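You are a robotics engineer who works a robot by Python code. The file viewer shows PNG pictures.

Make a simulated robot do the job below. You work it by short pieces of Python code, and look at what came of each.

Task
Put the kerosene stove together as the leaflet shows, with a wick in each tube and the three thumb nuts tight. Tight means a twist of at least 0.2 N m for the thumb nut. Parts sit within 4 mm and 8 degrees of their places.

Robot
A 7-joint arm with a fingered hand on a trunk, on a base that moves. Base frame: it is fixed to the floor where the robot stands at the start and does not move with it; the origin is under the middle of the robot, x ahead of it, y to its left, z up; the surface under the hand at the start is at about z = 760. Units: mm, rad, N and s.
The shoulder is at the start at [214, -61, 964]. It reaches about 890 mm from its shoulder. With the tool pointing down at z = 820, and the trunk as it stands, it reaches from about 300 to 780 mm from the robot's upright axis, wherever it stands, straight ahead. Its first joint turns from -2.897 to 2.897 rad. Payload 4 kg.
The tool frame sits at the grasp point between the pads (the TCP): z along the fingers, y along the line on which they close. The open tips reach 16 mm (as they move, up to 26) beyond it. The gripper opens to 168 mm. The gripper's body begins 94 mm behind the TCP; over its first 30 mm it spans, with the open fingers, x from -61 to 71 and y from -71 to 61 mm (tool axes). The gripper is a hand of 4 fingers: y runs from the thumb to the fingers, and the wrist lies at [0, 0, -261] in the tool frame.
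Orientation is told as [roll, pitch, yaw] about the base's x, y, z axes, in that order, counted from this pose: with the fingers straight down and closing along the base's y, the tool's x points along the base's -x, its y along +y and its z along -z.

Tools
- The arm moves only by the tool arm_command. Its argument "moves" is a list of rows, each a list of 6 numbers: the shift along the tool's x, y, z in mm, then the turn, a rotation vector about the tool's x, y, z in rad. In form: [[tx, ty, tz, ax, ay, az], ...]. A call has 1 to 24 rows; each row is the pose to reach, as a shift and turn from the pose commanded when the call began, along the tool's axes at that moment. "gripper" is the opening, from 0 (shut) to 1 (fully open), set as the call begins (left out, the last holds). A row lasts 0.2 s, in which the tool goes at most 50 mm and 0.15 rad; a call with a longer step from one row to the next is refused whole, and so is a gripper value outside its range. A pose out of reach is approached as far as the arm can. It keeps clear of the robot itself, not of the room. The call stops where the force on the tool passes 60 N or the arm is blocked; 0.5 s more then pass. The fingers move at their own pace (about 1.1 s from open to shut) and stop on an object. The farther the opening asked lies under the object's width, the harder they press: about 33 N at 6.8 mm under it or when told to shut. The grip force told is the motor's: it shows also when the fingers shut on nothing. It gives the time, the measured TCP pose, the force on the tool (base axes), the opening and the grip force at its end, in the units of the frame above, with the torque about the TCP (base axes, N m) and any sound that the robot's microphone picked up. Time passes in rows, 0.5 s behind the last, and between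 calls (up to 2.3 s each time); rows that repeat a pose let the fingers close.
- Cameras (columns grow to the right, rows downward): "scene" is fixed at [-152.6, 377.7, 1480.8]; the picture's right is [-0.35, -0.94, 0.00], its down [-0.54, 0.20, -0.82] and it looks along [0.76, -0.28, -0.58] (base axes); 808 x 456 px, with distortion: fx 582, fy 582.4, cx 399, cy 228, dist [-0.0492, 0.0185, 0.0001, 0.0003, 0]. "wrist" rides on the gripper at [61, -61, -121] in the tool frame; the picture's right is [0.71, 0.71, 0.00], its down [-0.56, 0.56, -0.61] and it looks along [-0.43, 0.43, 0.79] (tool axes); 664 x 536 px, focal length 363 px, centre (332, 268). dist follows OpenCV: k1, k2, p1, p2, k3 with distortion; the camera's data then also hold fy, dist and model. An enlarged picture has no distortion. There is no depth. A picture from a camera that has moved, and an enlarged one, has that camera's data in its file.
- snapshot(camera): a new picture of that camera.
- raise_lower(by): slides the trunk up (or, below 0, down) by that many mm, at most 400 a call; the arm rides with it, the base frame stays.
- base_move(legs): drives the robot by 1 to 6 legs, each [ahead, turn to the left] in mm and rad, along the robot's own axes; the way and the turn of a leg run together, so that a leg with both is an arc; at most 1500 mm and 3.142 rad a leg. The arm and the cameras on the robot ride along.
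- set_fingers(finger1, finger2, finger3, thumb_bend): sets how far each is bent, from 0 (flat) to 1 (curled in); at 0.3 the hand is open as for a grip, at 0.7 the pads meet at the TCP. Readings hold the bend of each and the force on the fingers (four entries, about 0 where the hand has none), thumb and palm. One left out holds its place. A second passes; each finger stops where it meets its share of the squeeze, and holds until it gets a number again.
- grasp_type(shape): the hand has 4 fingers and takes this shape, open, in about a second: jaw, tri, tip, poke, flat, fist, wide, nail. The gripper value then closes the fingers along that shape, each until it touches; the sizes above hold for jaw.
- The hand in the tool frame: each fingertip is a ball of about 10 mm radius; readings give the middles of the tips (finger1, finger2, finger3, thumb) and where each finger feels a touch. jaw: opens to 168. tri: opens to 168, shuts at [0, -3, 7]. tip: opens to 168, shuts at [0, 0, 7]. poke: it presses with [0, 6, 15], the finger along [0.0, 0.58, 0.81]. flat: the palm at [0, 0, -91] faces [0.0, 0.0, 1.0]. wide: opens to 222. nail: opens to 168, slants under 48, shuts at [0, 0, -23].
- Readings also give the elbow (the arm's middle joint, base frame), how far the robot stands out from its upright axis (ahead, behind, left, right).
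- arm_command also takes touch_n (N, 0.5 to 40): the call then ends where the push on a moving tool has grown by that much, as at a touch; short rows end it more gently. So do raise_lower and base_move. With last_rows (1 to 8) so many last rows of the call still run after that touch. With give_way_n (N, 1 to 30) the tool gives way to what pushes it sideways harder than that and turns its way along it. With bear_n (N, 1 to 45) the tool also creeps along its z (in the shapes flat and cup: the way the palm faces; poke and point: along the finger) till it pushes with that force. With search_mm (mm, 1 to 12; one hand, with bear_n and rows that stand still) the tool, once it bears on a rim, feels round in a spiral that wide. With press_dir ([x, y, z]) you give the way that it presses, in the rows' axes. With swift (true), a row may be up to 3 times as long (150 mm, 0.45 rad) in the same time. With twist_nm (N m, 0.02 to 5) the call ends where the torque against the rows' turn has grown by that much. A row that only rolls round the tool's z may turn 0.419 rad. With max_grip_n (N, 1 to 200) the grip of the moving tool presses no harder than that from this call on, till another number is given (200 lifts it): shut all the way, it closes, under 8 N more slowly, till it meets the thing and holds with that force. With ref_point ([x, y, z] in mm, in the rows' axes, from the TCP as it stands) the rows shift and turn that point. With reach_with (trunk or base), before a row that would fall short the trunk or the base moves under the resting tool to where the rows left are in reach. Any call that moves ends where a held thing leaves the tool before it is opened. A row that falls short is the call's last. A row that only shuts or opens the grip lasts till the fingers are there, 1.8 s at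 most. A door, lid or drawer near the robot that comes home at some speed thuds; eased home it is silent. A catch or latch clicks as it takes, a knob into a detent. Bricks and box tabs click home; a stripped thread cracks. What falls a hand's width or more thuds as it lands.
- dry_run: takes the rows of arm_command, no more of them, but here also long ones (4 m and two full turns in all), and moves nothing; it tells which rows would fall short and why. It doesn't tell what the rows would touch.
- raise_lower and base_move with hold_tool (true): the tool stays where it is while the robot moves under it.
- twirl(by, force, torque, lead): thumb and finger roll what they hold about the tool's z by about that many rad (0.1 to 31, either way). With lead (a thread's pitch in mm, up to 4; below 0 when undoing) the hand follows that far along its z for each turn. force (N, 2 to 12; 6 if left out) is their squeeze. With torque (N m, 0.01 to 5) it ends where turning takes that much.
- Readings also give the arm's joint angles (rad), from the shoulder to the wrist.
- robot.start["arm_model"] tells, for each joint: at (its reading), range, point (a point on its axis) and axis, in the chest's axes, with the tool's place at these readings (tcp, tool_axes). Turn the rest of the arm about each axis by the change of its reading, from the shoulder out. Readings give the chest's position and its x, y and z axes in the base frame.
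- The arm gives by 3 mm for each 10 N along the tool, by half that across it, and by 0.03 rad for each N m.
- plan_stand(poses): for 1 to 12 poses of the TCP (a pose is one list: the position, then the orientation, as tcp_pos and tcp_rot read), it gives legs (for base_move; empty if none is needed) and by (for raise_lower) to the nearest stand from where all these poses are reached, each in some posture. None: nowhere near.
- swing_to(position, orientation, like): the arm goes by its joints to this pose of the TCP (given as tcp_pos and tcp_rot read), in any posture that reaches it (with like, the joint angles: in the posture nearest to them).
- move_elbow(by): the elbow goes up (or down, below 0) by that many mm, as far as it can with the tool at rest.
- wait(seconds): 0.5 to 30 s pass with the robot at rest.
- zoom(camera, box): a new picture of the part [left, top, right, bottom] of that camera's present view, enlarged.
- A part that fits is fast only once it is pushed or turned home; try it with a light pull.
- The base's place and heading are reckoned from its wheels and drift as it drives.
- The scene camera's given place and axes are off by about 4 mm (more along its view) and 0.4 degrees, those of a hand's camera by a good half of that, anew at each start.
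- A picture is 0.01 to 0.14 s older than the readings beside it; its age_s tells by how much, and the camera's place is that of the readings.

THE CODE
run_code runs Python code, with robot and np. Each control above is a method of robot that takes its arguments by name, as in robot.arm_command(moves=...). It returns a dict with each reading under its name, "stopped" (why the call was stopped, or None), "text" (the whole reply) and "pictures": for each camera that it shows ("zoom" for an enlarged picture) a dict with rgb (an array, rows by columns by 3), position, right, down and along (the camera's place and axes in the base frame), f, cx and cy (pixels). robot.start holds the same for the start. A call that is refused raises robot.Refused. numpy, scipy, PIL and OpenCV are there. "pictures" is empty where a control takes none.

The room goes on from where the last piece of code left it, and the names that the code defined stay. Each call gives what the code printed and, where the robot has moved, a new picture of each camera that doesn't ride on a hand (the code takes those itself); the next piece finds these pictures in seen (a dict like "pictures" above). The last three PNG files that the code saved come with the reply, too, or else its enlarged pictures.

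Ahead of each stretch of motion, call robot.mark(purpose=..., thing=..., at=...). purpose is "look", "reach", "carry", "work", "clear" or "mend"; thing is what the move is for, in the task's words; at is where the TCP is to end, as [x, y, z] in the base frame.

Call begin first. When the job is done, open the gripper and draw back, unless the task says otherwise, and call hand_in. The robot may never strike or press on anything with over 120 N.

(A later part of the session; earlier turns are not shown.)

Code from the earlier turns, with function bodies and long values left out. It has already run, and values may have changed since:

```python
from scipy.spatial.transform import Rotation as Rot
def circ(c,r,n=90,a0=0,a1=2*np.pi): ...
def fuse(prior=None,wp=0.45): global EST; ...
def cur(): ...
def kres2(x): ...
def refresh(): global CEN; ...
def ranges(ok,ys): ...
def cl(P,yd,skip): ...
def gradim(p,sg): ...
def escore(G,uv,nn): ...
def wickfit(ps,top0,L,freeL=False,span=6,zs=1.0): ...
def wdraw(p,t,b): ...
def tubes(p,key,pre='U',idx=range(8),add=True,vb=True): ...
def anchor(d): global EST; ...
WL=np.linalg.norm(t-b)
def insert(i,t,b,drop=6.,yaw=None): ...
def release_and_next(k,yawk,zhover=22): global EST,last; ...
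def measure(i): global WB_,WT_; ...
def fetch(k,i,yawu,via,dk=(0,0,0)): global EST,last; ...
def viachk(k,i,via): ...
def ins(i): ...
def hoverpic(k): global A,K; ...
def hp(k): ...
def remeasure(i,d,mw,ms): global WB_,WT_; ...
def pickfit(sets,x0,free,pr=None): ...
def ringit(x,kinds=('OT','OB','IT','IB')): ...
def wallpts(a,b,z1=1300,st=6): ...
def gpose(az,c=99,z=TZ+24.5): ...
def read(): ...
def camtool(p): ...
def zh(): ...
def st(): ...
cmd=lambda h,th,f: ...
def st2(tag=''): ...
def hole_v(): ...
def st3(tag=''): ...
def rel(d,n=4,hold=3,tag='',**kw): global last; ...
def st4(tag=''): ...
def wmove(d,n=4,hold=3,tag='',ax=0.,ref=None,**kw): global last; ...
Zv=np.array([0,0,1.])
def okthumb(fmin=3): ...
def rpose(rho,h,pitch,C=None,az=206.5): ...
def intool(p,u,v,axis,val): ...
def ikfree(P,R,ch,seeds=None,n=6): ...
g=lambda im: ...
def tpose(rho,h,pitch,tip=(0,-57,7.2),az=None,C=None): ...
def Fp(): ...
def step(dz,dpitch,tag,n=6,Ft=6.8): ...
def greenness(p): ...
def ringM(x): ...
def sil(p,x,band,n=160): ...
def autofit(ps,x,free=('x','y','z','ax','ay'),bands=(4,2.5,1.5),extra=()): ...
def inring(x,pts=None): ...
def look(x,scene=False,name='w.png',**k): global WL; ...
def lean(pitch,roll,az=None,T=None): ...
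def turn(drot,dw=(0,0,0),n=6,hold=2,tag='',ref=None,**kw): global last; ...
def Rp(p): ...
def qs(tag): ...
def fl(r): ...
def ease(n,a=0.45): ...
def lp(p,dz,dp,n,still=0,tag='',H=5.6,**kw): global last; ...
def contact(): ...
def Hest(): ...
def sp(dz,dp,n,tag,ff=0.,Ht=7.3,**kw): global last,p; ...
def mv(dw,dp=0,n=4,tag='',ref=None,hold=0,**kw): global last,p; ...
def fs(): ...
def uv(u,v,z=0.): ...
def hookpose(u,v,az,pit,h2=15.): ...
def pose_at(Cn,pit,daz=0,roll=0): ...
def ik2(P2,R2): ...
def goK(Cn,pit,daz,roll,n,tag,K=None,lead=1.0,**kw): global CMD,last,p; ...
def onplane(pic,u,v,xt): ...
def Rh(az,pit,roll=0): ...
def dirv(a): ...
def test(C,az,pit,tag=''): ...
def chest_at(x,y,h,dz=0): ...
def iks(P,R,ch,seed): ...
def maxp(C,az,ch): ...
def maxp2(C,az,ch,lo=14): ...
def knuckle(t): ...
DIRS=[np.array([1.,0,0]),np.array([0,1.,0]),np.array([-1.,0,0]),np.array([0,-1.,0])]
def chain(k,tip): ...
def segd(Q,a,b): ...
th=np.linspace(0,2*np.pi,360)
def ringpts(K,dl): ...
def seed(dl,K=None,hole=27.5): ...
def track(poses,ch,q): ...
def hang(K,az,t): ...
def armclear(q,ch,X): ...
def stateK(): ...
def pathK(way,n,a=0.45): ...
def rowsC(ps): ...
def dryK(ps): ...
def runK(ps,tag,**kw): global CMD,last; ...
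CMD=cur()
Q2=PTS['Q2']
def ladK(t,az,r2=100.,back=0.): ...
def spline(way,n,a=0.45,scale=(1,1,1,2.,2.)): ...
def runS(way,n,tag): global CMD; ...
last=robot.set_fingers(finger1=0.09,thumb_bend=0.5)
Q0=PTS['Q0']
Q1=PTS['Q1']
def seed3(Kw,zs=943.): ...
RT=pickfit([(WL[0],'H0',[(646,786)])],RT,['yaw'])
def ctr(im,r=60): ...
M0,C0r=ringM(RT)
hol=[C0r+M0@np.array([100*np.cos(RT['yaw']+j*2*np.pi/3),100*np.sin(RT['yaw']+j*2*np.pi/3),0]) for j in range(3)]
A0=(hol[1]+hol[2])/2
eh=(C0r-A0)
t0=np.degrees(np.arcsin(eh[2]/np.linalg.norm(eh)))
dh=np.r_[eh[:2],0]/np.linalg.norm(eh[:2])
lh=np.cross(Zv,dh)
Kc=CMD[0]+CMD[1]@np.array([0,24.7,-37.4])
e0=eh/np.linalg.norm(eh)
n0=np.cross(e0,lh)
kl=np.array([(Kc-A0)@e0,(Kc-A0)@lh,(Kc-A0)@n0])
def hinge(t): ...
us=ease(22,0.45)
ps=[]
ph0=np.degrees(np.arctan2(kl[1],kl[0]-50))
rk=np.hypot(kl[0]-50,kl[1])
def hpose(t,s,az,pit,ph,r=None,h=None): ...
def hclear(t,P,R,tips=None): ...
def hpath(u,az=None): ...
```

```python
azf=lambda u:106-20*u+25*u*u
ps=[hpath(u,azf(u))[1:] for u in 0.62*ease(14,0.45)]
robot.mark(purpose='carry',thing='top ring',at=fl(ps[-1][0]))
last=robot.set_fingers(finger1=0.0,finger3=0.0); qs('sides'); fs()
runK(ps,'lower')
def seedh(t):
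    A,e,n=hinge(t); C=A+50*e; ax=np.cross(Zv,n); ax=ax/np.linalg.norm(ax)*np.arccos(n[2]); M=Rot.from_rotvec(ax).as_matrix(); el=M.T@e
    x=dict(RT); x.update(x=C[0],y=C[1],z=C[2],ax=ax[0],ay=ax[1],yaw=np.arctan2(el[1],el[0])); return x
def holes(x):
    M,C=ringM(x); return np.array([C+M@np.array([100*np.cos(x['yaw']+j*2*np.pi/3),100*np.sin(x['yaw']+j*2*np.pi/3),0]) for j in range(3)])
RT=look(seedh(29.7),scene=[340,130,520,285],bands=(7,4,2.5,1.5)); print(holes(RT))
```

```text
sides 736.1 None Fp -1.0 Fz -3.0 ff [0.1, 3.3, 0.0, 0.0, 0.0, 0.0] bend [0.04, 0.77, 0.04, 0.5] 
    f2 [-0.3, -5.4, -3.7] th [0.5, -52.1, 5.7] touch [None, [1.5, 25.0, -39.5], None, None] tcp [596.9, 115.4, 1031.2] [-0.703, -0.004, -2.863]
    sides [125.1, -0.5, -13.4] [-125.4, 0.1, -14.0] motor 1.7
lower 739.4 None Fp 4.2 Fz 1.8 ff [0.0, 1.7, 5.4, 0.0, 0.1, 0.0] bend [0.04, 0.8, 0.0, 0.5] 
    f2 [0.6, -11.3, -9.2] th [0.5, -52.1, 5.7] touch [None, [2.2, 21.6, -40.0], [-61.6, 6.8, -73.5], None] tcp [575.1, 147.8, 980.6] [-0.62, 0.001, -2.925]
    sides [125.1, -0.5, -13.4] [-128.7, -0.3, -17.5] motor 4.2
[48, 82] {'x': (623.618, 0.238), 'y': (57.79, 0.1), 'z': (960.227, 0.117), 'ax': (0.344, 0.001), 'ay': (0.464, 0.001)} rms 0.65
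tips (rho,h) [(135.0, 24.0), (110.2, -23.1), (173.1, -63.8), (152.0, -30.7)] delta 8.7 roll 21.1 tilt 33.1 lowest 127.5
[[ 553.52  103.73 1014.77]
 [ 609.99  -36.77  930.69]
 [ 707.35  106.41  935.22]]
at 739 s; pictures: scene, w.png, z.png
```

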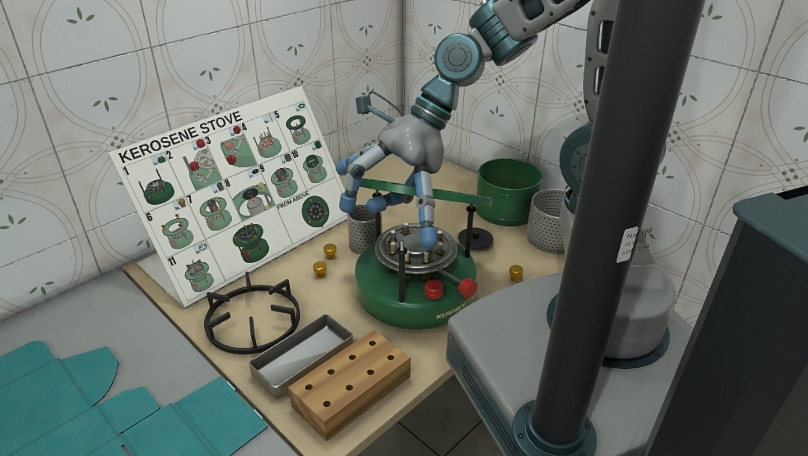

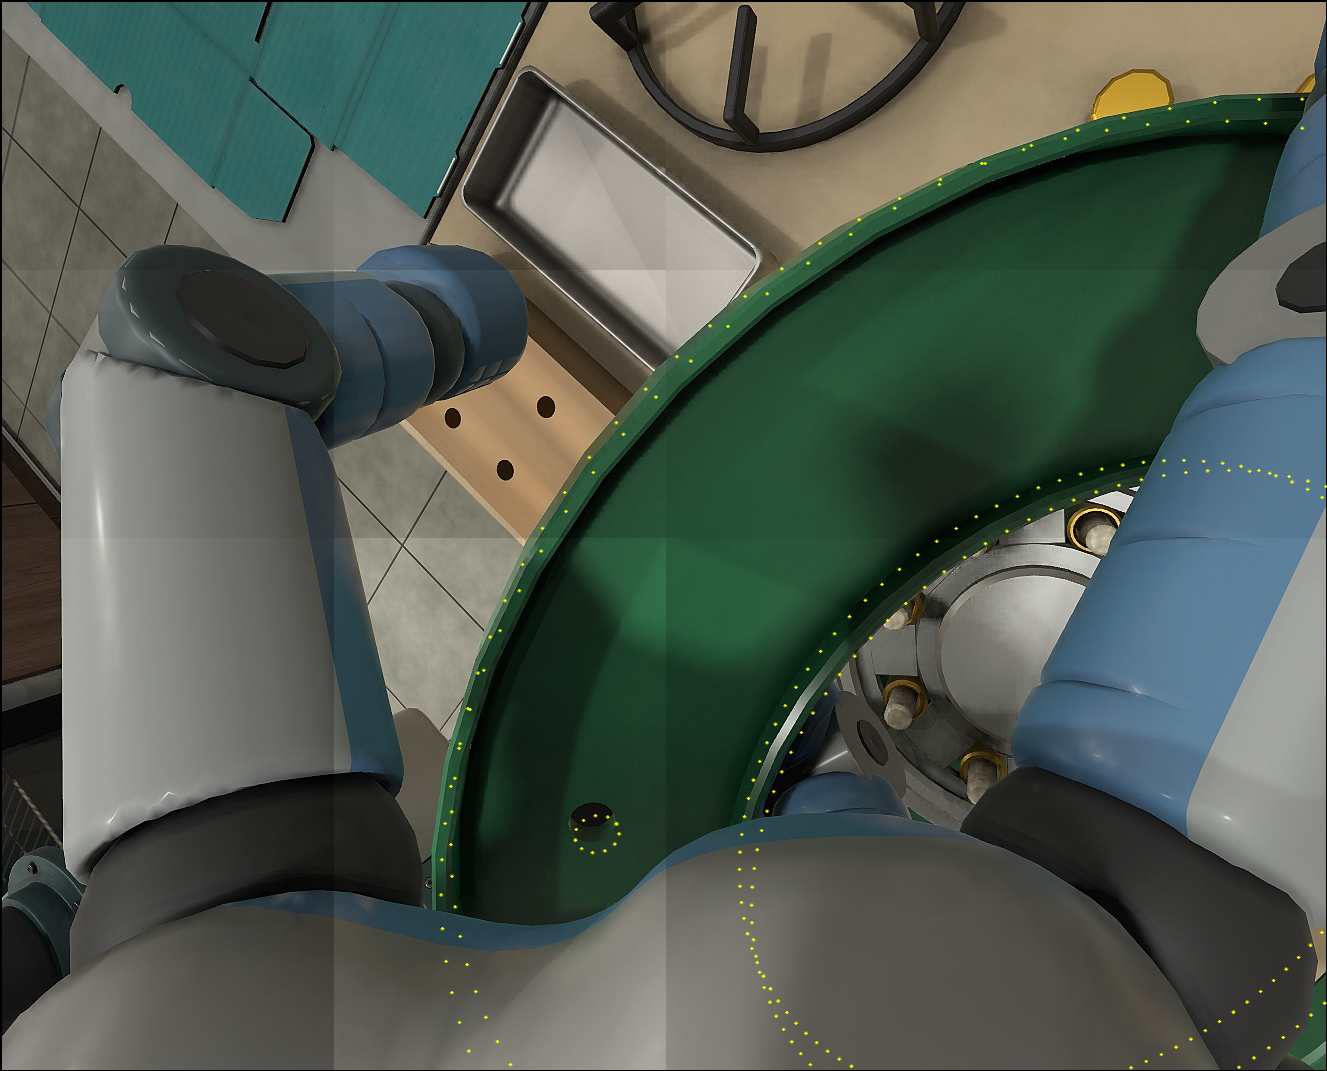

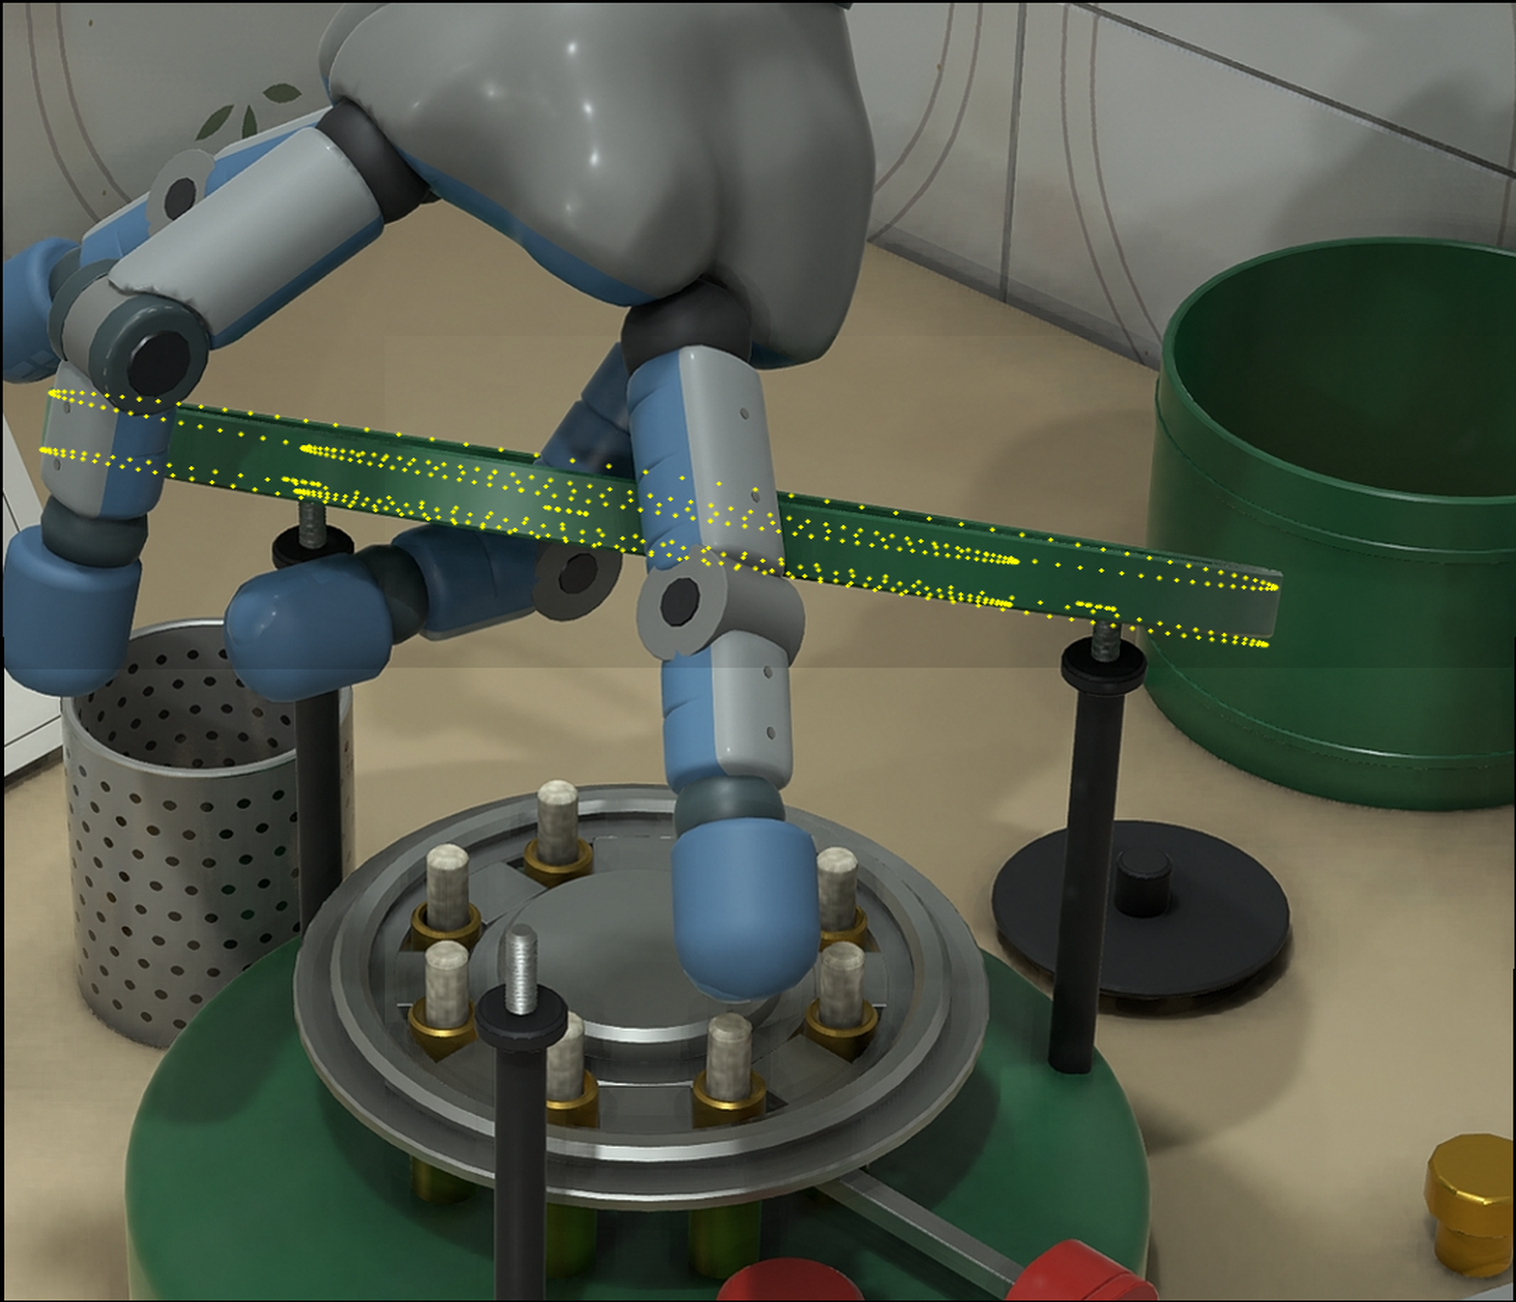

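```python
RT=pickfit([(WL[0],'H0',[(591,820)])],RT,['yaw']); print(holes(RT))
def rclear(C,e,n,P,R,tips=None,rp=14.):
    tips=tips or last['fingertips']; l=np.cross(n,e)
    Q=np.vstack([C+r*(np.outer(np.cos(th),e)+np.outer(np.sin(th),l))+h*n for r,h in ((124.7,0),(124.7,11.5),(100,0),(112,0),(86,0),(73.1,0),(73.1,8.7))]); Ql=(Q-P)@R; o=[]
    for k in range(4):
        c=chain(k,np.array(tips[k],float))
        if k in (0,2): c[1]=c[0]*.45+c[2]*.55+DIRS[k]*2-np.array([0,0,2.])
        o.append(round(float(min((segd(Ql,c[0],c[1])-(rp if k!=1 else 12)).min(),(segd(Ql,c[1],c[2])-10.5).min())),1))
    c=chain(1,np.array(tips[1])); st=(np.array([Q1-Zv*z for z in range(0,60,2)])-P)@R
    return o,round(float((segd(st,c[1],c[2])-11.5-np.where(np.arange(0,60,2)>17,9,3)).min()),1)
M,C=ringM(RT); H=holes(RT); e=(H[0]-C)/100; print(rclear(C,e,M[:,2],*cur()),rclear(C,e,M[:,2],*CMD))
for tt in (last['touch'][1],last['touch'][2]):
    X=cur()[0]+cur()[1]@np.array(tt)-C; print(np.hypot(X@e,X@np.cross(M[:,2],e)),np.degrees(np.arctan2(X@np.cross(M[:,2],e),X@e)),X@M[:,2])
print(cur()[0],CMD[0],stateK())
```

```text
{'yaw': (2.522, 0.003)} rms 1.46
[[ 555.24  106.19 1014.83]
 [ 607.33  -36.77  932.08]
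 [ 708.29  103.95  933.77]]
([5.4, -1.3, 2.4, 26.2], 53.3) ([5.0, -0.1, -0.2, 25.1], 53.2)
76.32155182279078 -15.024612361264357 0.8422323851779809
128.78871141947755 14.52857160688679 10.906749038836448
[574.25 148.67 981.35] [575.37 148.27 979.8 ] (array([580.74, 125.38, 992.84]), np.float64(103.21000000000001), np.float64(35.65999999999998))
at 739 s; pictures: none, as the robot has not moved
```

```python
AS=(H[1]+H[2])/2; print(AS,(Q0+Q2)/2)
lh=(H[1]-H[2]); lh[2]=0; lh/=np.linalg.norm(lh); dh=np.cross(lh,Zv); print(np.degrees(np.arctan2(dh[1],dh[0])))
def hinge(t):
    f=np.clip((33-t)/11,0,1); A=AS+Zv*(924.5-AS[2])*f+dh*0.8*f
    e=dh*np.cos(np.radians(t))+Zv*np.sin(np.radians(t)); return A,e,np.cross(e,lh)
def hpose(t,s,az,pit,ph,roll=0):
    A,e,n=hinge(t); K=A+(50+74*np.cos(np.radians(ph)))*e+74*np.sin(np.radians(ph))*lh; R=Rh(az,pit,roll); return K-R@np.array([0,-16.3+0.88*s,-18.4-0.475*s]),R
def hc(t,P,R):
    A,e,n=hinge(t); return rclear(A+50*e,e,n,P,R)
print(hpose(33,43,103.2,35.66,-15)[0],CMD[0])
for t,pit,ph in ((33,35.6,-15),(28,34,-15),(22,32,-16),(16,30,-18),(10,28,-21),(0,26,-23)):
    for s in (42,47):
        res=[(min(hc(t,*hpose(t,s,az,pit,ph,ro))[0][0:3:2]),az,ro) for az in range(96,126,3) for ro in (-8,0,8)]
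        o=[]
        for ro in (-8,0,8):
            b=max(r for r in res if r[2]==ro); o.append((b[1],ro,hc(t,*hpose(t,s,b[1],pit,ph,ro))))
        print(t,s,o)
```

```text
[657.81  33.59 932.93] [655.54  33.75 943.09]
144.34256626256277
[577.03 147.61 980.1 ] [575.37 148.27 979.8 ]
33 42 [(123, -8, ([-3.7, -0.9, -0.5, 26.9], 48.2)), (96, 0, ([10.7, -1.2, 1.2, 19.6], 55.8)), (96, 8, ([25.3, -1.6, -2.4, 20.6], 56.7))]
33 47 [(123, -8, ([-2.0, -1.0, 0.8, 30.9], 48.3)), (96, 0, ([10.0, -1.2, 2.7, 24.3], 55.8)), (96, 8, ([24.5, -1.7, -0.7, 25.3], 56.8))]
28 42 [(123, -8, ([-5.2, -0.9, 1.0, 26.0], 35.9)), (96, 0, ([4.2, -1.0, 2.6, 18.9], 43.9)), (96, 8, ([19.6, -1.4, -1.3, 19.7], 45.0))]
28 47 [(123, -8, ([-3.4, -1.0, 2.3, 31.0], 36.0)), (96, 0, ([3.8, -1.1, 4.1, 23.7], 43.9)), (96, 8, ([18.9, -1.5, 0.3, 24.5], 45.0))]
22 42 [(123, -8, ([-6.3, -0.8, 2.4, 25.2], 24.5)), (111, 0, ([-0.7, -0.9, -1.1, 23.4], 29.8)), (96, 8, ([12.3, -1.2, -0.3, 19.2], 34.2))]
22 47 [(123, -8, ([-4.3, -0.9, 3.7, 30.2], 24.6)), (111, 0, ([0.9, -1.0, 0.6, 28.4], 29.8)), (96, 8, ([12.0, -1.3, 1.4, 23.9], 34.2))]
16 42 [(123, -8, ([-6.4, -0.8, 4.4, 24.6], 21.3)), (114, 0, ([-1.7, -0.8, -1.3, 23.7], 25.5)), (96, 8, ([4.9, -1.1, 0.6, 19.2], 29.7))]
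16 47 [(120, -8, ([-5.9, -0.9, 5.8, 29.3], 22.4)), (114, 0, ([0.2, -0.9, 0.4, 28.7], 25.6)), (96, 8, ([5.6, -1.1, 2.3, 24.0], 29.7))]
10 42 [(99, -8, ([-6.0, -0.7, 12.9, 20.2], 23.8)), (117, 0, ([-1.0, -0.7, -2.2, 23.9], 22.2)), (99, 8, ([0.7, -0.9, -0.0, 20.6], 26.5))]
10 47 [(96, -8, ([-6.3, -0.8, 15.1, 24.1], 23.9)), (117, 0, ([1.1, -0.8, -0.4, 28.9], 22.2)), (99, 8, ([2.4, -1.0, 1.8, 25.5], 26.5))]
0 42 [(105, -8, ([-5.9, -0.7, 16.7, 22.0], 23.4)), (123, 0, ([0.0, -0.6, 0.2, 23.6], 21.0)), (108, 8, ([-0.9, -0.7, -1.4, 22.6], 25.9))]
0 47 [(102, -8, ([-6.1, -0.8, 18.8, 26.3], 23.6)), (123, 0, ([0.5, -0.7, 2.0, 28.6], 21.0)), (108, 8, ([1.2, -0.8, 0.6, 27.5], 25.9))]
at 739 s; pictures: none, as the robot has not moved
```

```python
last=robot.set_fingers(finger2=0.70); qs('uncurl'); fs(); fuse(None)
RT=look(seedh(27),scene=[340,130,520,285],bands=(7,4,2.5,1.5)); print(holes(RT))
```

```text
uncurl 740.7 None Fp 0.2 Fz -1.3 ff [0.1, 5.4, 0.0, 0.0, 0.0, 0.0] bend [0.04, 0.7, 0.0, 0.5] 
    f2 [0.1, 7.5, 9.3] th [0.5, -52.1, 5.7] touch [None, [-0.2, 23.2, -29.6], None, None] tcp [574.9, 146.0, 979.8] [-0.627, 0.0, -2.911]
    sides [125.1, -0.5, -13.4] [-125.5, 0.3, -14.6] motor 2.8
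[61, 61] {'x': (621.864, 0.145), 'y': (57.625, 0.067), 'z': (952.884, 0.079), 'ax': (0.294, 0.001), 'ay': (0.418, 0.0)} rms 0.27
tips (rho,h) [(135.9, 33.4), (96.1, -30.0), (171.9, -47.6), (153.4, -13.7)] delta 12.5 roll 19.1 tilt 29.3 lowest 128.4
[[ 551.07  108.57 1001.8 ]
 [ 606.87  -38.28  928.84]
 [ 707.66  102.58  928.01]]
at 741 s; pictures: scene, w.png, z.png
```

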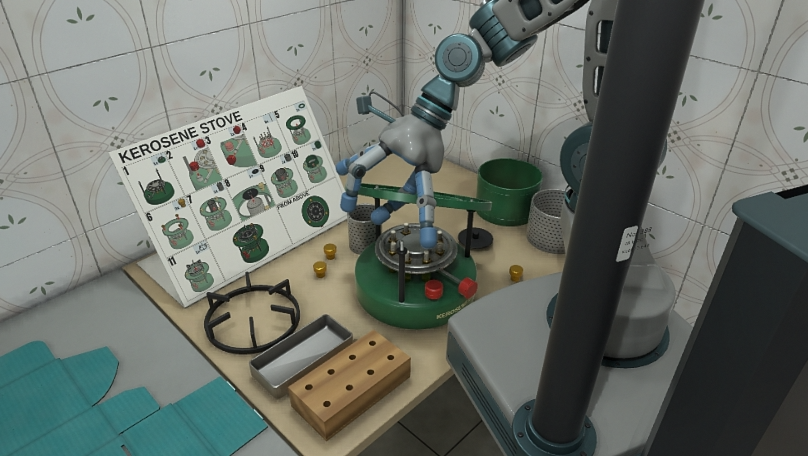

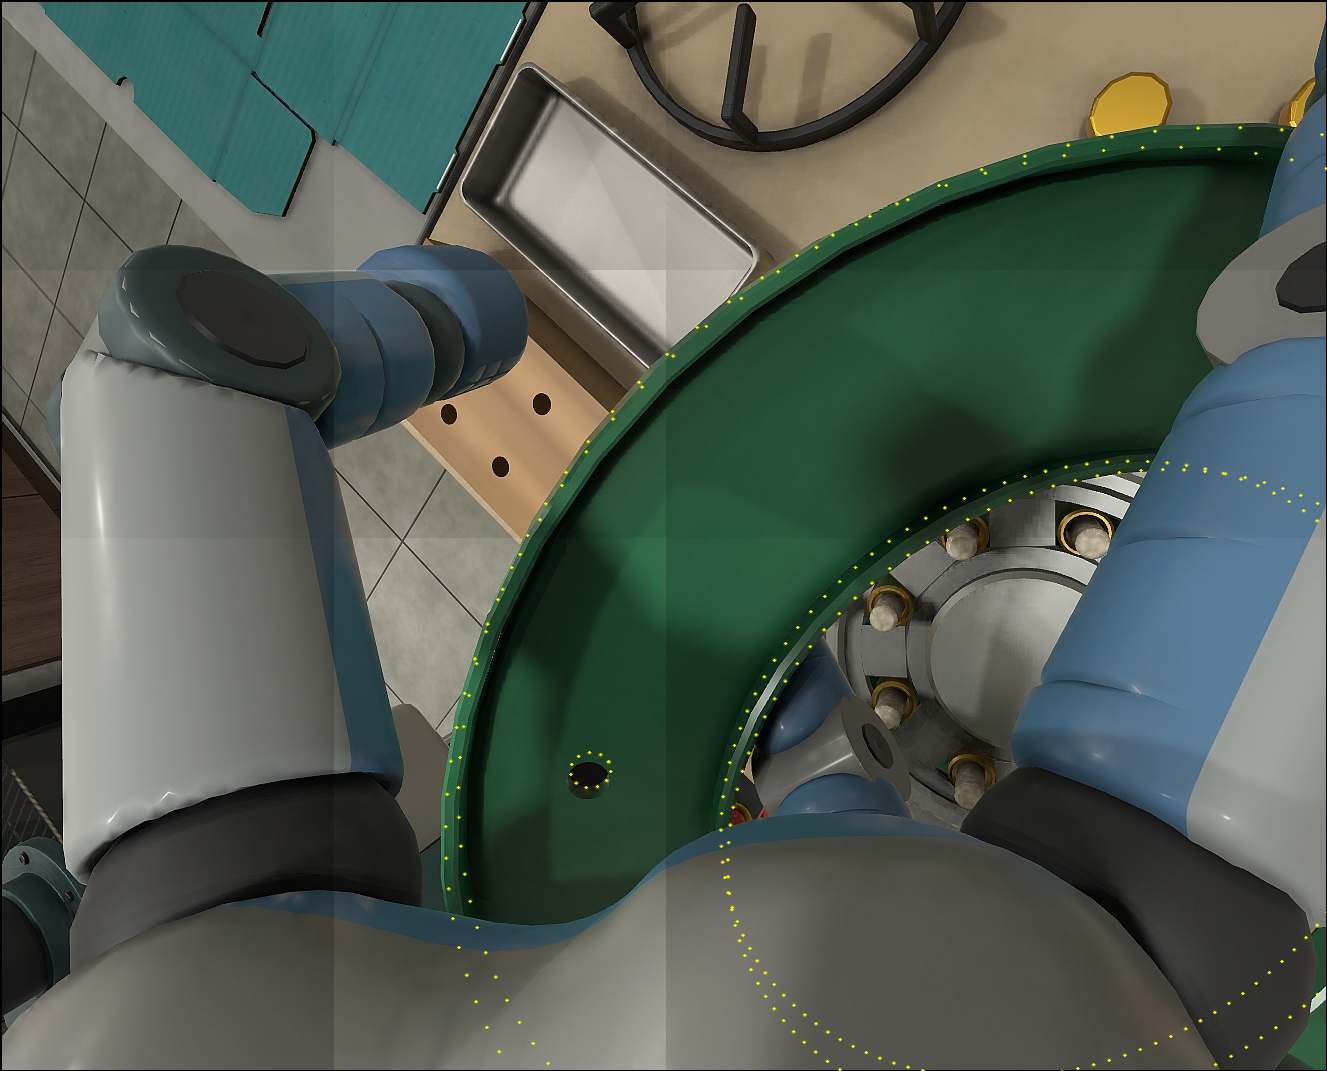

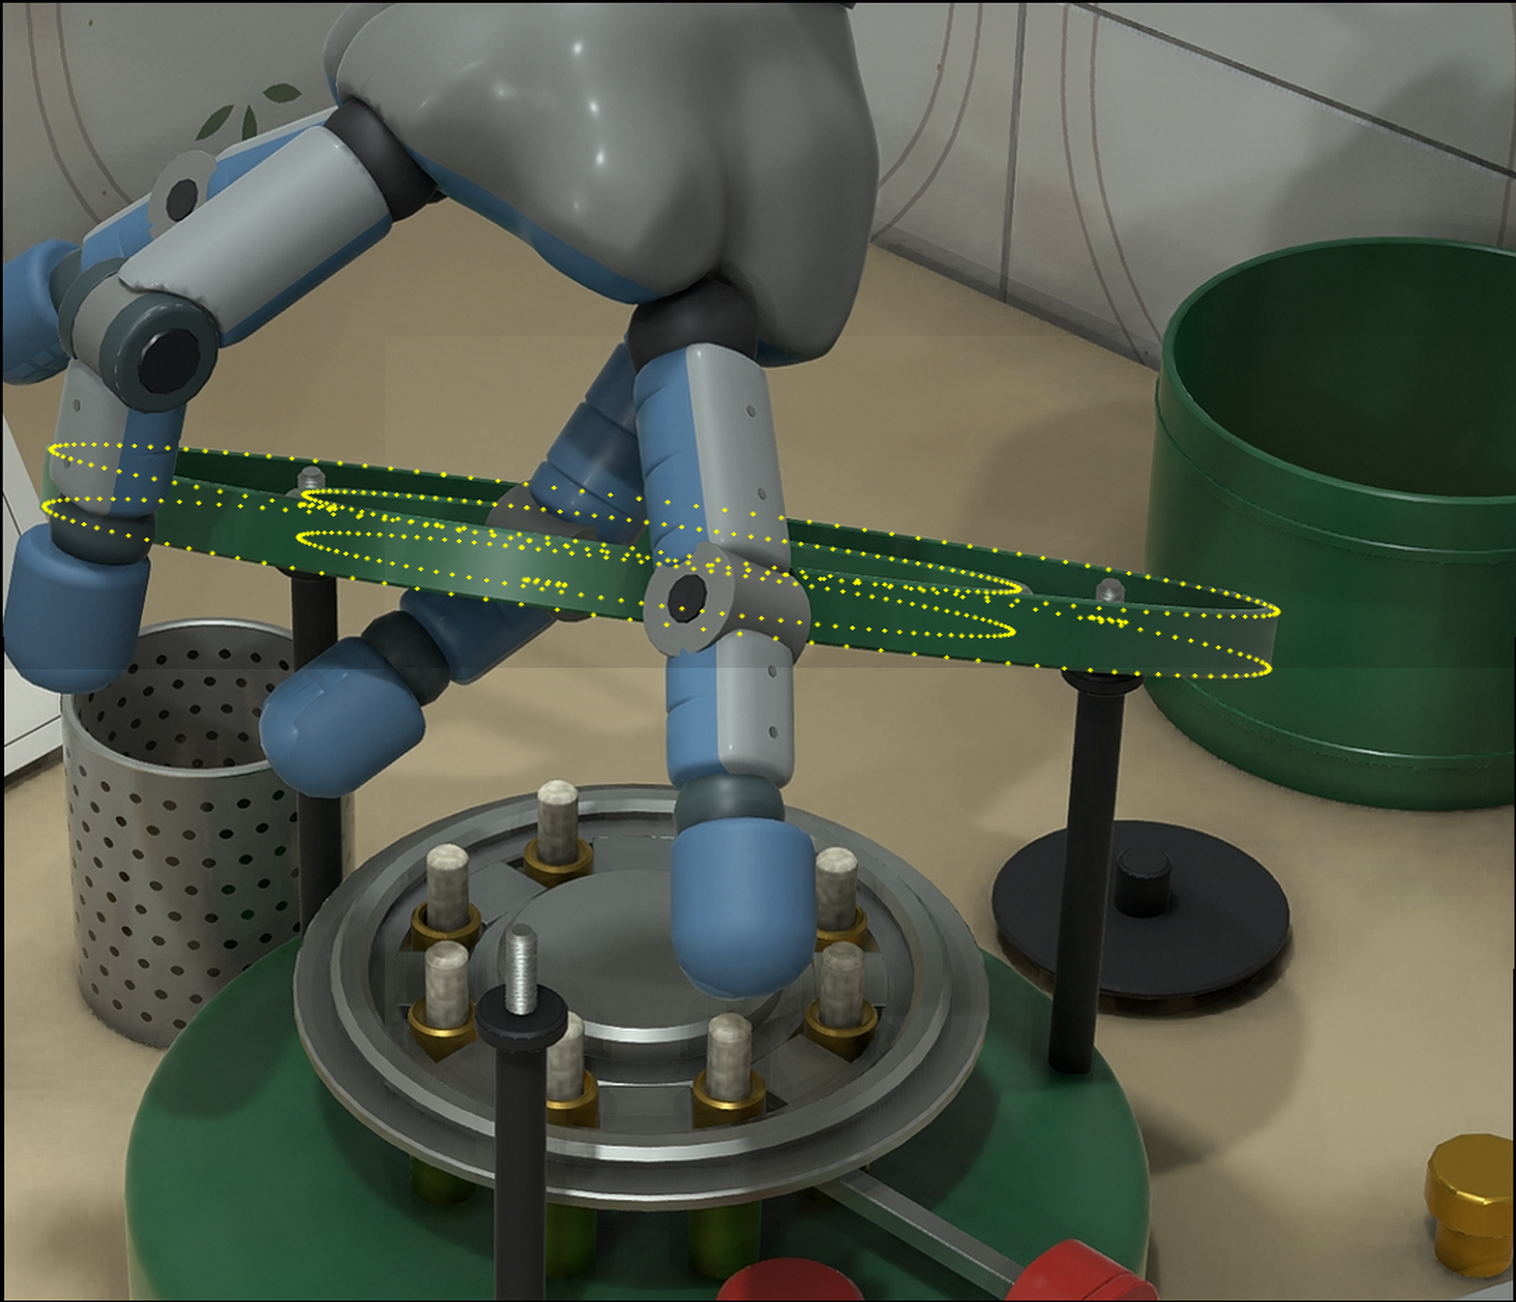

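```python
H=holes(RT); AS=(H[1]+H[2])/2; lh=(H[1]-H[2]); lh[2]=0; lh/=np.linalg.norm(lh); dh=np.cross(lh,Zv); print(AS)
def hinge(t):
    A=np.r_[AS[:2],AS[2]-9*(np.tan(np.radians(29.3))-np.tan(np.radians(t)))]
    e=dh*np.cos(np.radians(t))+Zv*np.sin(np.radians(t)); return A,e,np.cross(e,lh)
def hpose(t,s,az,pit,ph,roll=0):
    A,e,n=hinge(t); K=A+(50+74*np.cos(np.radians(ph)))*e+74*np.sin(np.radians(ph))*lh; R=Rh(az,pit,roll); return K-R@np.array([0,23.2+0.66*s,-29.6-0.75*s]),R
A,e,n=hinge(29.3); X=CMD[0]+CMD[1]@np.array([0,23.2,-29.6])-A-50*e; print(np.hypot(X@e,X@lh),np.degrees(np.arctan2(X@lh,X@e)),X@n, hc(29.3,*CMD))
for t,pit,ph in ((29.3,35.6,-14),(24,35.6,-16),(18,35.6,-18),(12,35.6,-21),(6,35.6,-24),(0,35.6,-25)):
    for s in (0,8):
        res=[(min(hc(t,*hpose(t,s,az,pit,ph))[0][0:3:2]),az) for az in range(96,130,2)]
        b=max(res); print(t,s,b[1],hc(t,*hpose(t,s,b[1],pit,ph)),hpose(t,s,b[1],pit,ph)[0].round(1))
```

```text
[657.26  32.15 928.43]
77.10994143267179 -17.347247414493815 1.6111779880768593 ([13.4, -3.3, 6.4, 23.0], 41.3)
29.3 0 96 ([15.0, -0.1, 7.9, 16.9], 39.7) [577.5 144.4 977.5]
29.3 8 96 ([11.1, -0.6, 8.0, 23.9], 40.0) [576.7 152.2 975.7]
24 0 96 ([8.7, -0.0, 8.0, 16.8], 34.1) [575.4 149.  966.1]
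24 8 102 ([6.2, -0.5, 6.4, 26.2], 32.4) [570.  156.1 964.3]
18 0 108 ([4.2, 0.1, 4.4, 20.4], 26.1) [566.3 151.7 952.9]
18 8 108 ([5.1, -0.4, 5.0, 27.7], 26.3) [563.9 159.1 951.1]
12 0 110 ([3.3, 0.2, 4.0, 21.0], 23.3) [565.6 155.4 939.5]
12 8 110 ([4.6, -0.4, 4.9, 28.3], 23.4) [563.  162.7 937.7]
6 0 116 ([4.9, 0.3, 4.8, 21.3], 23.7) [563.8 157.1 926.1]
6 8 114 ([5.4, -0.3, 4.9, 28.5], 24.2) [561.8 164.8 924.2]
0 0 120 ([4.9, 0.3, 4.6, 20.8], 23.5) [562.2 157.  912.8]
0 8 120 ([6.8, -0.2, 6.5, 28.2], 23.5) [558.3 163.7 911. ]
at 741 s; pictures: none, as the robot has not moved
```

```python
from scipy.interpolate import PchipInterpolator
Wp=np.array([np.r_[CMD[0],103.2],[570.5,154.5,964.6,104],[565,158,951.3,108],[563.3,161.5,938,111],[562,163.5,924.5,115],[559.5,162,911,120],[559,161,906,120]])
zz=-Wp[:,2]; f=PchipInterpolator(zz,Wp)
ps=[]
for u in ease(22,0.45):
    x=f(zz[0]+(zz[-1]-zz[0])*(1-(1-u)**1.25)); ps.append((x[:3],Rh(x[3],35.66)))
print(robot.dry_run(moves=rowsC(ps))['text'][:50])
robot.mark(purpose='carry',thing='top ring',at=fl(ps[-1][0]))
runK(ps,'down')
RT=look(seedh(1),scene=[340,150,520,305],bands=(9,6,4,2.5,1.5)); print(holes(RT))
```

```text
every row is in reach
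fingertips at the last pose,
down 745.7 None Fp -0.5 Fz 1.1 ff [0.0, 0.0, 0.0, 0.0, 0.0, 0.0] bend [0.04, 0.7, 0.07, 0.5] 
    f2 [-0.2, 9.2, 7.1] th [0.5, -52.1, 5.7] touch None tcp [559.0, 160.3, 906.5] [-0.623, -0.003, -2.615]
    sides [125.1, -0.5, -13.4] [-123.0, -0.3, -12.1] motor 0.1
[50, 103] {'x': (616.528, 0.096), 'y': (62.033, 0.055), 'z': (923.671, 0.072), 'ax': (-0.003, 0.001), 'ay': (-0.006, 0.001)} rms 0.43
tips (rho,h) [(164.7, -5.6), (111.8, -27.2), (164.2, -5.4), (160.6, 9.9)] delta 36.0 roll -0.3 tilt 0.4 lowest 162.2
[[535.21 120.22 923.07]
 [606.79 -37.49 923.88]
 [707.59 103.37 924.07]]
at 746 s; pictures: scene, w.png, z.png
```

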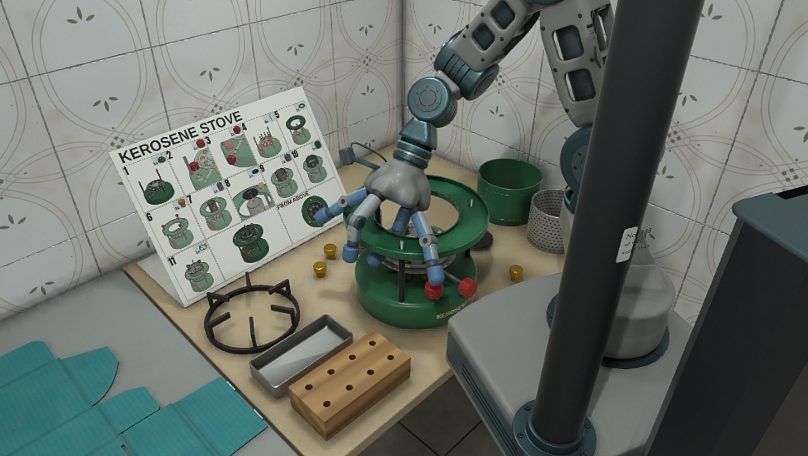

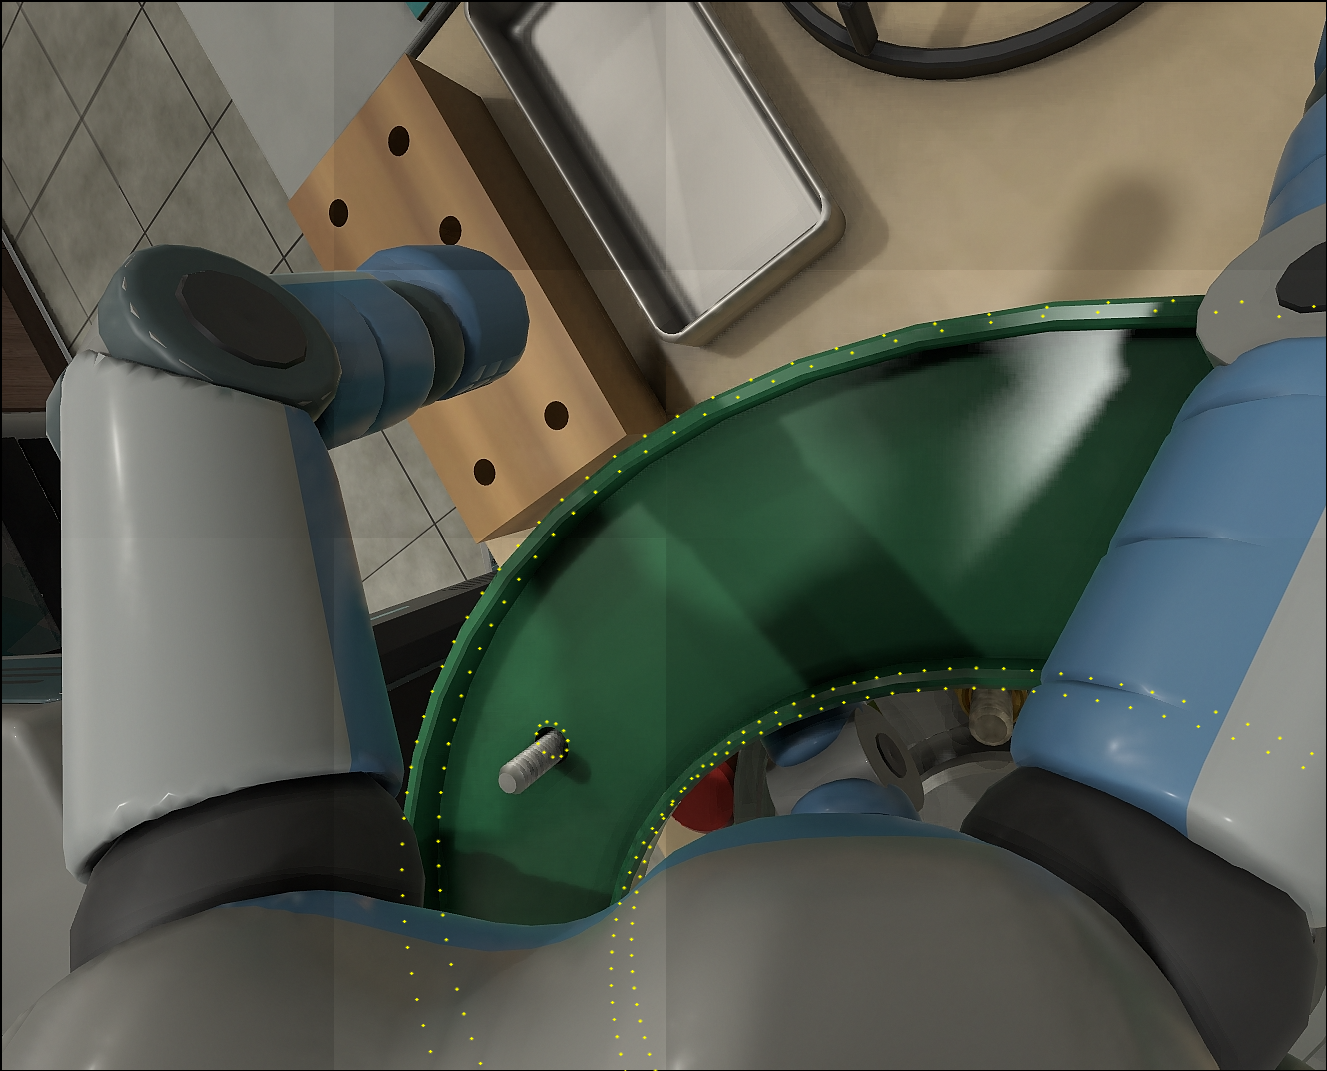

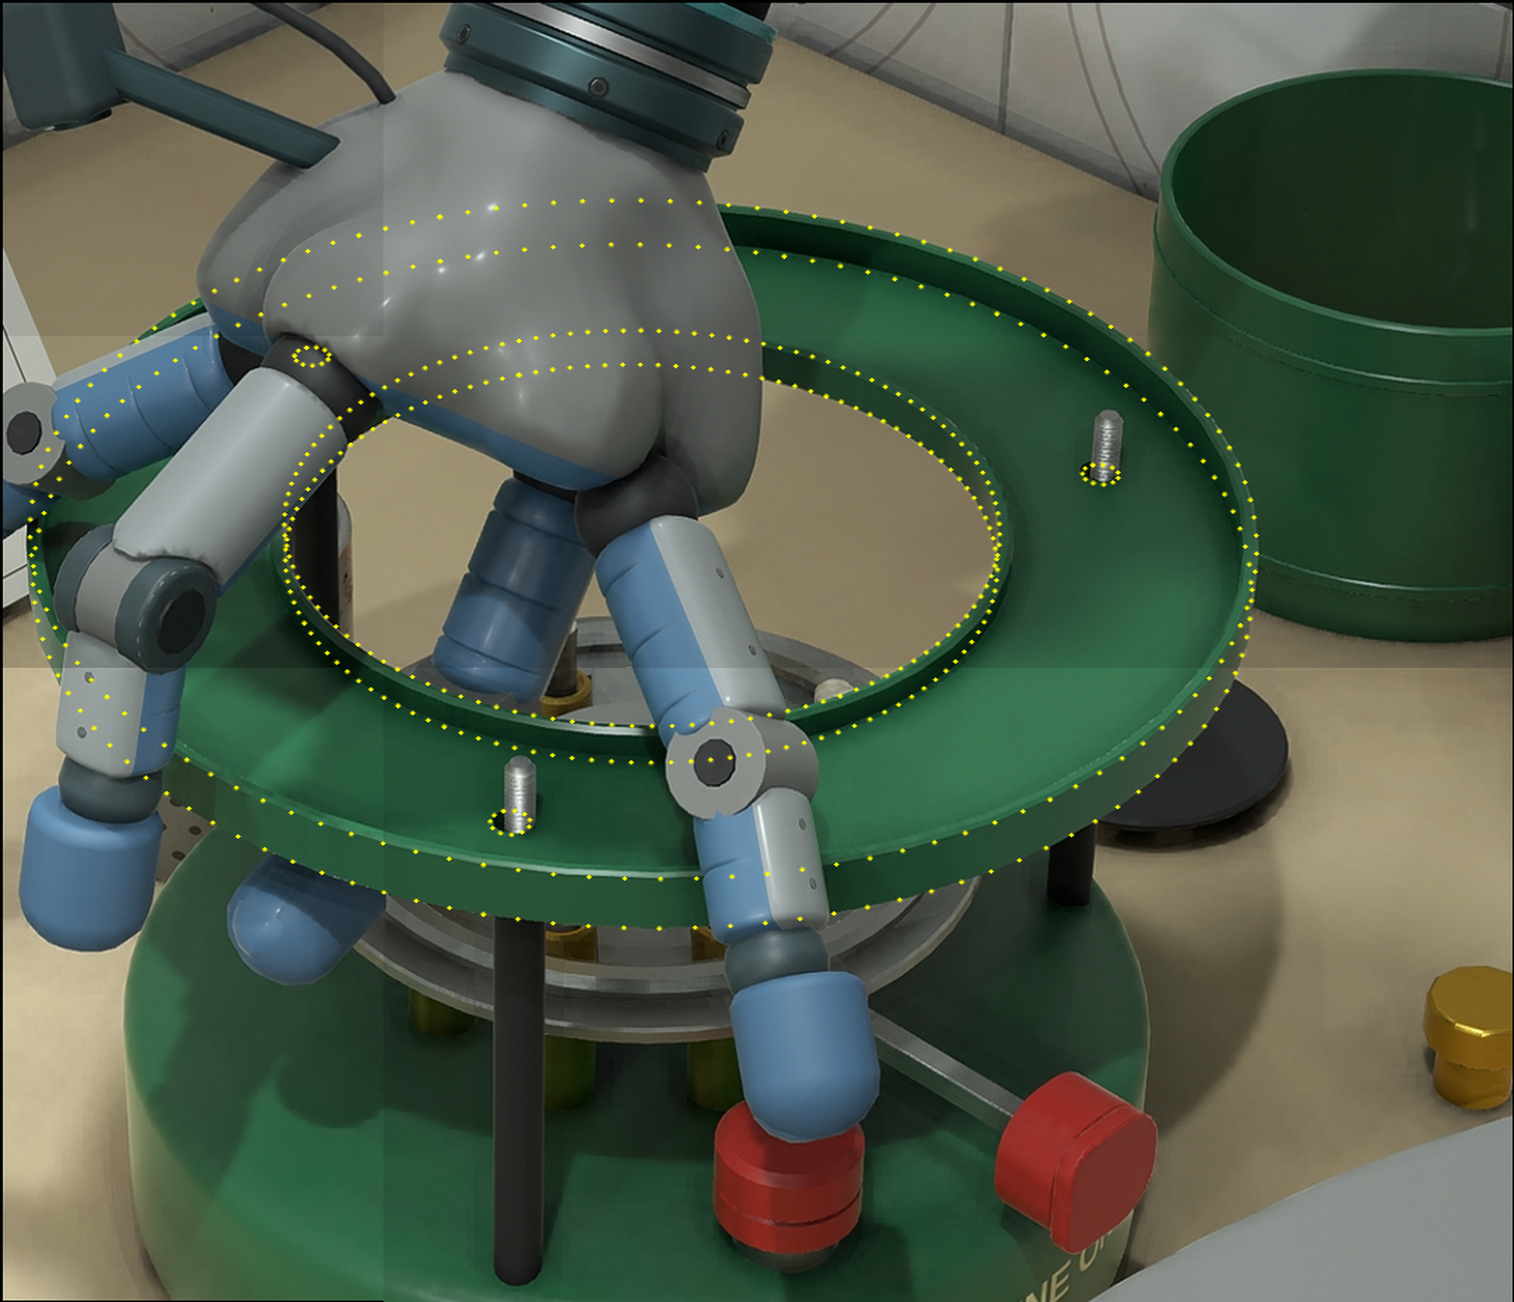

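```python
from scipy.spatial import cKDTree
RC=np.array([RT['x'],RT['y'],923.7]); print(RC)
def stovepts(C):
    o=[circ(C+[0,0,h],r,240) for r,h in ((124.7,0),(124.7,6),(124.7,11.5),(122.5,11.5),(73.1,0),(73.1,4),(73.1,8.7),(75.3,8.7))]+[circ(C+[0,0,h],r,200) for r in range(78,124,4) for h in (0,3.4)]
    for a in (24.5,144.5,264.5):
        c=C+100*dirv(a); o+=[circ(c+[0,0,h],3,8) for h in range(3,21,3)]+[circ(c+[0,0,h],9,16) for h in (-1,-4)]+[circ(c+[0,0,h],5,10) for h in range(-100,-4,4)]
    c=np.r_[C[:2],0]; o+=[circ(c+[0,0,881],r,100) for r in (41,45,49)]+[circ(c+[0,0,864],r,120) for r in range(4,76,5)]
    return np.vstack(o)
SP=stovepts(RC); ST=cKDTree(SP)
def handpts(tips):
    X=[];r=[];nm=[]
    for k in range(4):
        c=chain(k,np.array(tips[k],float))
        if abs(np.dot(tips[k],DIRS[k]))>85: c[1]=c[0]*.45+c[2]*.55+DIRS[k]*2-np.array([0,0,2.])
        for s in np.linspace(0,1,12): X+=[c[0]*(1-s)+c[1]*s,c[1]*(1-s)+c[2]*s]; r+=[14,12 if s<.6 else 11.5]; nm+=[k,k]
    for a in np.linspace(0,2*np.pi,12,endpoint=False):
        for z in (-112,-135): X.append([45*np.cos(a),45*np.sin(a),z]); r.append(20); nm.append(4)
    return np.array(X),np.array(r),np.array(nm)
def hcl(P,R,hp):
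    d=ST.query(P+hp[0]@R.T)[0]-hp[1]; return [round(float(d[hp[2]==k].min()),1) for k in range(5)]
tips=[list(t) for t in last['fingertips']]; hp=handpts(tips); print(hcl(*cur(),hp))
import heapq
def search(hp,az=120.,pits=range(6,60,3)):
    d=dirv(az); P0=CMD[0]; pits=list(pits); Rs={p_:Rh(az,p_) for p_ in pits}; Xs={p_:hp[0]@Rs[p_].T for p_ in pits}; cache={}
    def c(s):
        if s not in cache: cache[s]=(ST.query(P0+d*s[0]+Zv*s[1]+Xs[s[2]])[0]-hp[1]).min()
        return cache[s]
    s0=(0,0,36); pq=[(0,s0,None)]; par={}
    while pq:
        g,s,pr=heapq.heappop(pq)
        if s in par: continue
        par[s]=pr
        if s[1]>=57: break
        for a in (-3,0,3):
            for b in (-3,0,3):
                for q in (-3,0,3):
                    n=(s[0]+a,s[1]+b,s[2]+q)
                    if n in par or n[2] not in Rs or not(-110<n[0]<20 and n[1]>-15): continue
                    cl=c(n)
                    if cl<-1.5: continue
                    heapq.heappush(pq,(g+np.sqrt(a*a+b*b+q*q*2)*(1+max(0,7-cl)**2/4),n,s))
    out=[]
    while s: out.append((s,round(float(c(s)),1))); s=par[s]
    return round(g),out[::-1]
print(search(hp))
t2=[[131,0,-19],tips[1],[-131,0,-19],[0,-94,7]]; print(search(handpts(t2)))
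t3=[[131,0,-19],[0,27,8],[-131,0,-19],[0,-94,7]]; print(hcl(*cur(),handpts(t3)),search(handpts(t3)))
```

```text
[616.53  62.03 923.7 ]
[0.2, 5.9, -0.2, 23.7, 37.3]
(1029, [((0, 0, 36), -1.4), ((-3, 3, 33), 1.1), ((-6, 6, 33), 0.9), ((-9, 6, 33), 0.8), ((-12, 9, 33), -0.1), ((-15, 9, 33), 0.5), ((-18, 9, 33), -0.4), ((-21, 12, 33), -0.1), ((-24, 12, 33), -0.7), ((-27, 15, 33), -1.1), ((-30, 15, 33), -0.5), ((-33, 15, 33), -1.4), ((-36, 18, 36), -1.4), ((-39, 18, 33), -0.9), ((-42, 18, 30), -1.3), ((-45, 21, 30), -0.5), ((-48, 24, 30), 0.4), ((-51, 27, 30), 2.6), ((-54, 30, 30), 3.7), ((-54, 33, 30), 5.6), ((-57, 36, 30), 8.0), ((-57, 39, 30), 8.6), ((-57, 42, 30), 9.1), ((-57, 45, 30), 10.0), ((-57, 48, 30), 11.3), ((-57, 51, 30), 12.9), ((-57, 54, 30), 14.7), ((-57, 57, 30), 16.7)])
(263, [((0, 0, 36), 2.4), ((0, 0, 33), 4.4), ((-3, 0, 30), 3.7), ((-6, 0, 30), 3.8), ((-9, 0, 27), 3.7), ((-12, 0, 27), 3.0), ((-15, 0, 24), 3.5), ((-18, 0, 21), 3.8), ((-21, 0, 18), 3.8), ((-24, 0, 15), 3.8), ((-27, 3, 15), 4.3), ((-30, 3, 12), 4.5), ((-33, 6, 12), 4.5), ((-36, 6, 9), 5.4), ((-39, 9, 9), 5.3), ((-42, 9, 6), 5.9), ((-45, 12, 6), 6.7), ((-48, 15, 6), 7.0), ((-51, 18, 6), 8.1), ((-51, 21, 6), 7.1), ((-51, 24, 6), 6.6), ((-51, 27, 6), 6.6), ((-51, 30, 6), 6.5), ((-51, 33, 6), 6.6), ((-51, 36, 6), 6.6), ((-51, 39, 6), 7.1), ((-51, 42, 6), 8.1), ((-51, 45, 6), 9.4), ((-51, 48, 6), 11.1), ((-51, 51, 6), 13.0), ((-51, 54, 6), 15.1), ((-51, 57, 6), 17.4)])
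[3.4, 7.0, 4.1, 43.1, 37.3] (85, [((0, 0, 36), 2.4), ((0, 3, 33), 6.6), ((-3, 6, 33), 7.8), ((-6, 9, 33), 9.0), ((-9, 9, 33), 7.8), ((-12, 12, 33), 9.0), ((-15, 12, 33), 8.0), ((-18, 15, 33), 9.2), ((-21, 15, 33), 8.3), ((-24, 15, 33), 7.5), ((-27, 18, 33), 9.1), ((-30, 21, 33), 7.9), ((-33, 24, 33), 6.6), ((-36, 27, 33), 6.2), ((-39, 30, 33), 6.8), ((-42, 33, 33), 8.4), ((-42, 36, 33), 7.7), ((-42, 39, 33), 7.4), ((-42, 42, 33), 7.4), ((-42, 45, 33), 7.5), ((-42, 48, 33), 7.4), ((-42, 51, 33), 7.7), ((-42, 54, 33), 8.4), ((-42, 57, 33), 9.5)])
at 746 s; pictures: none, as the robot has not moved
```

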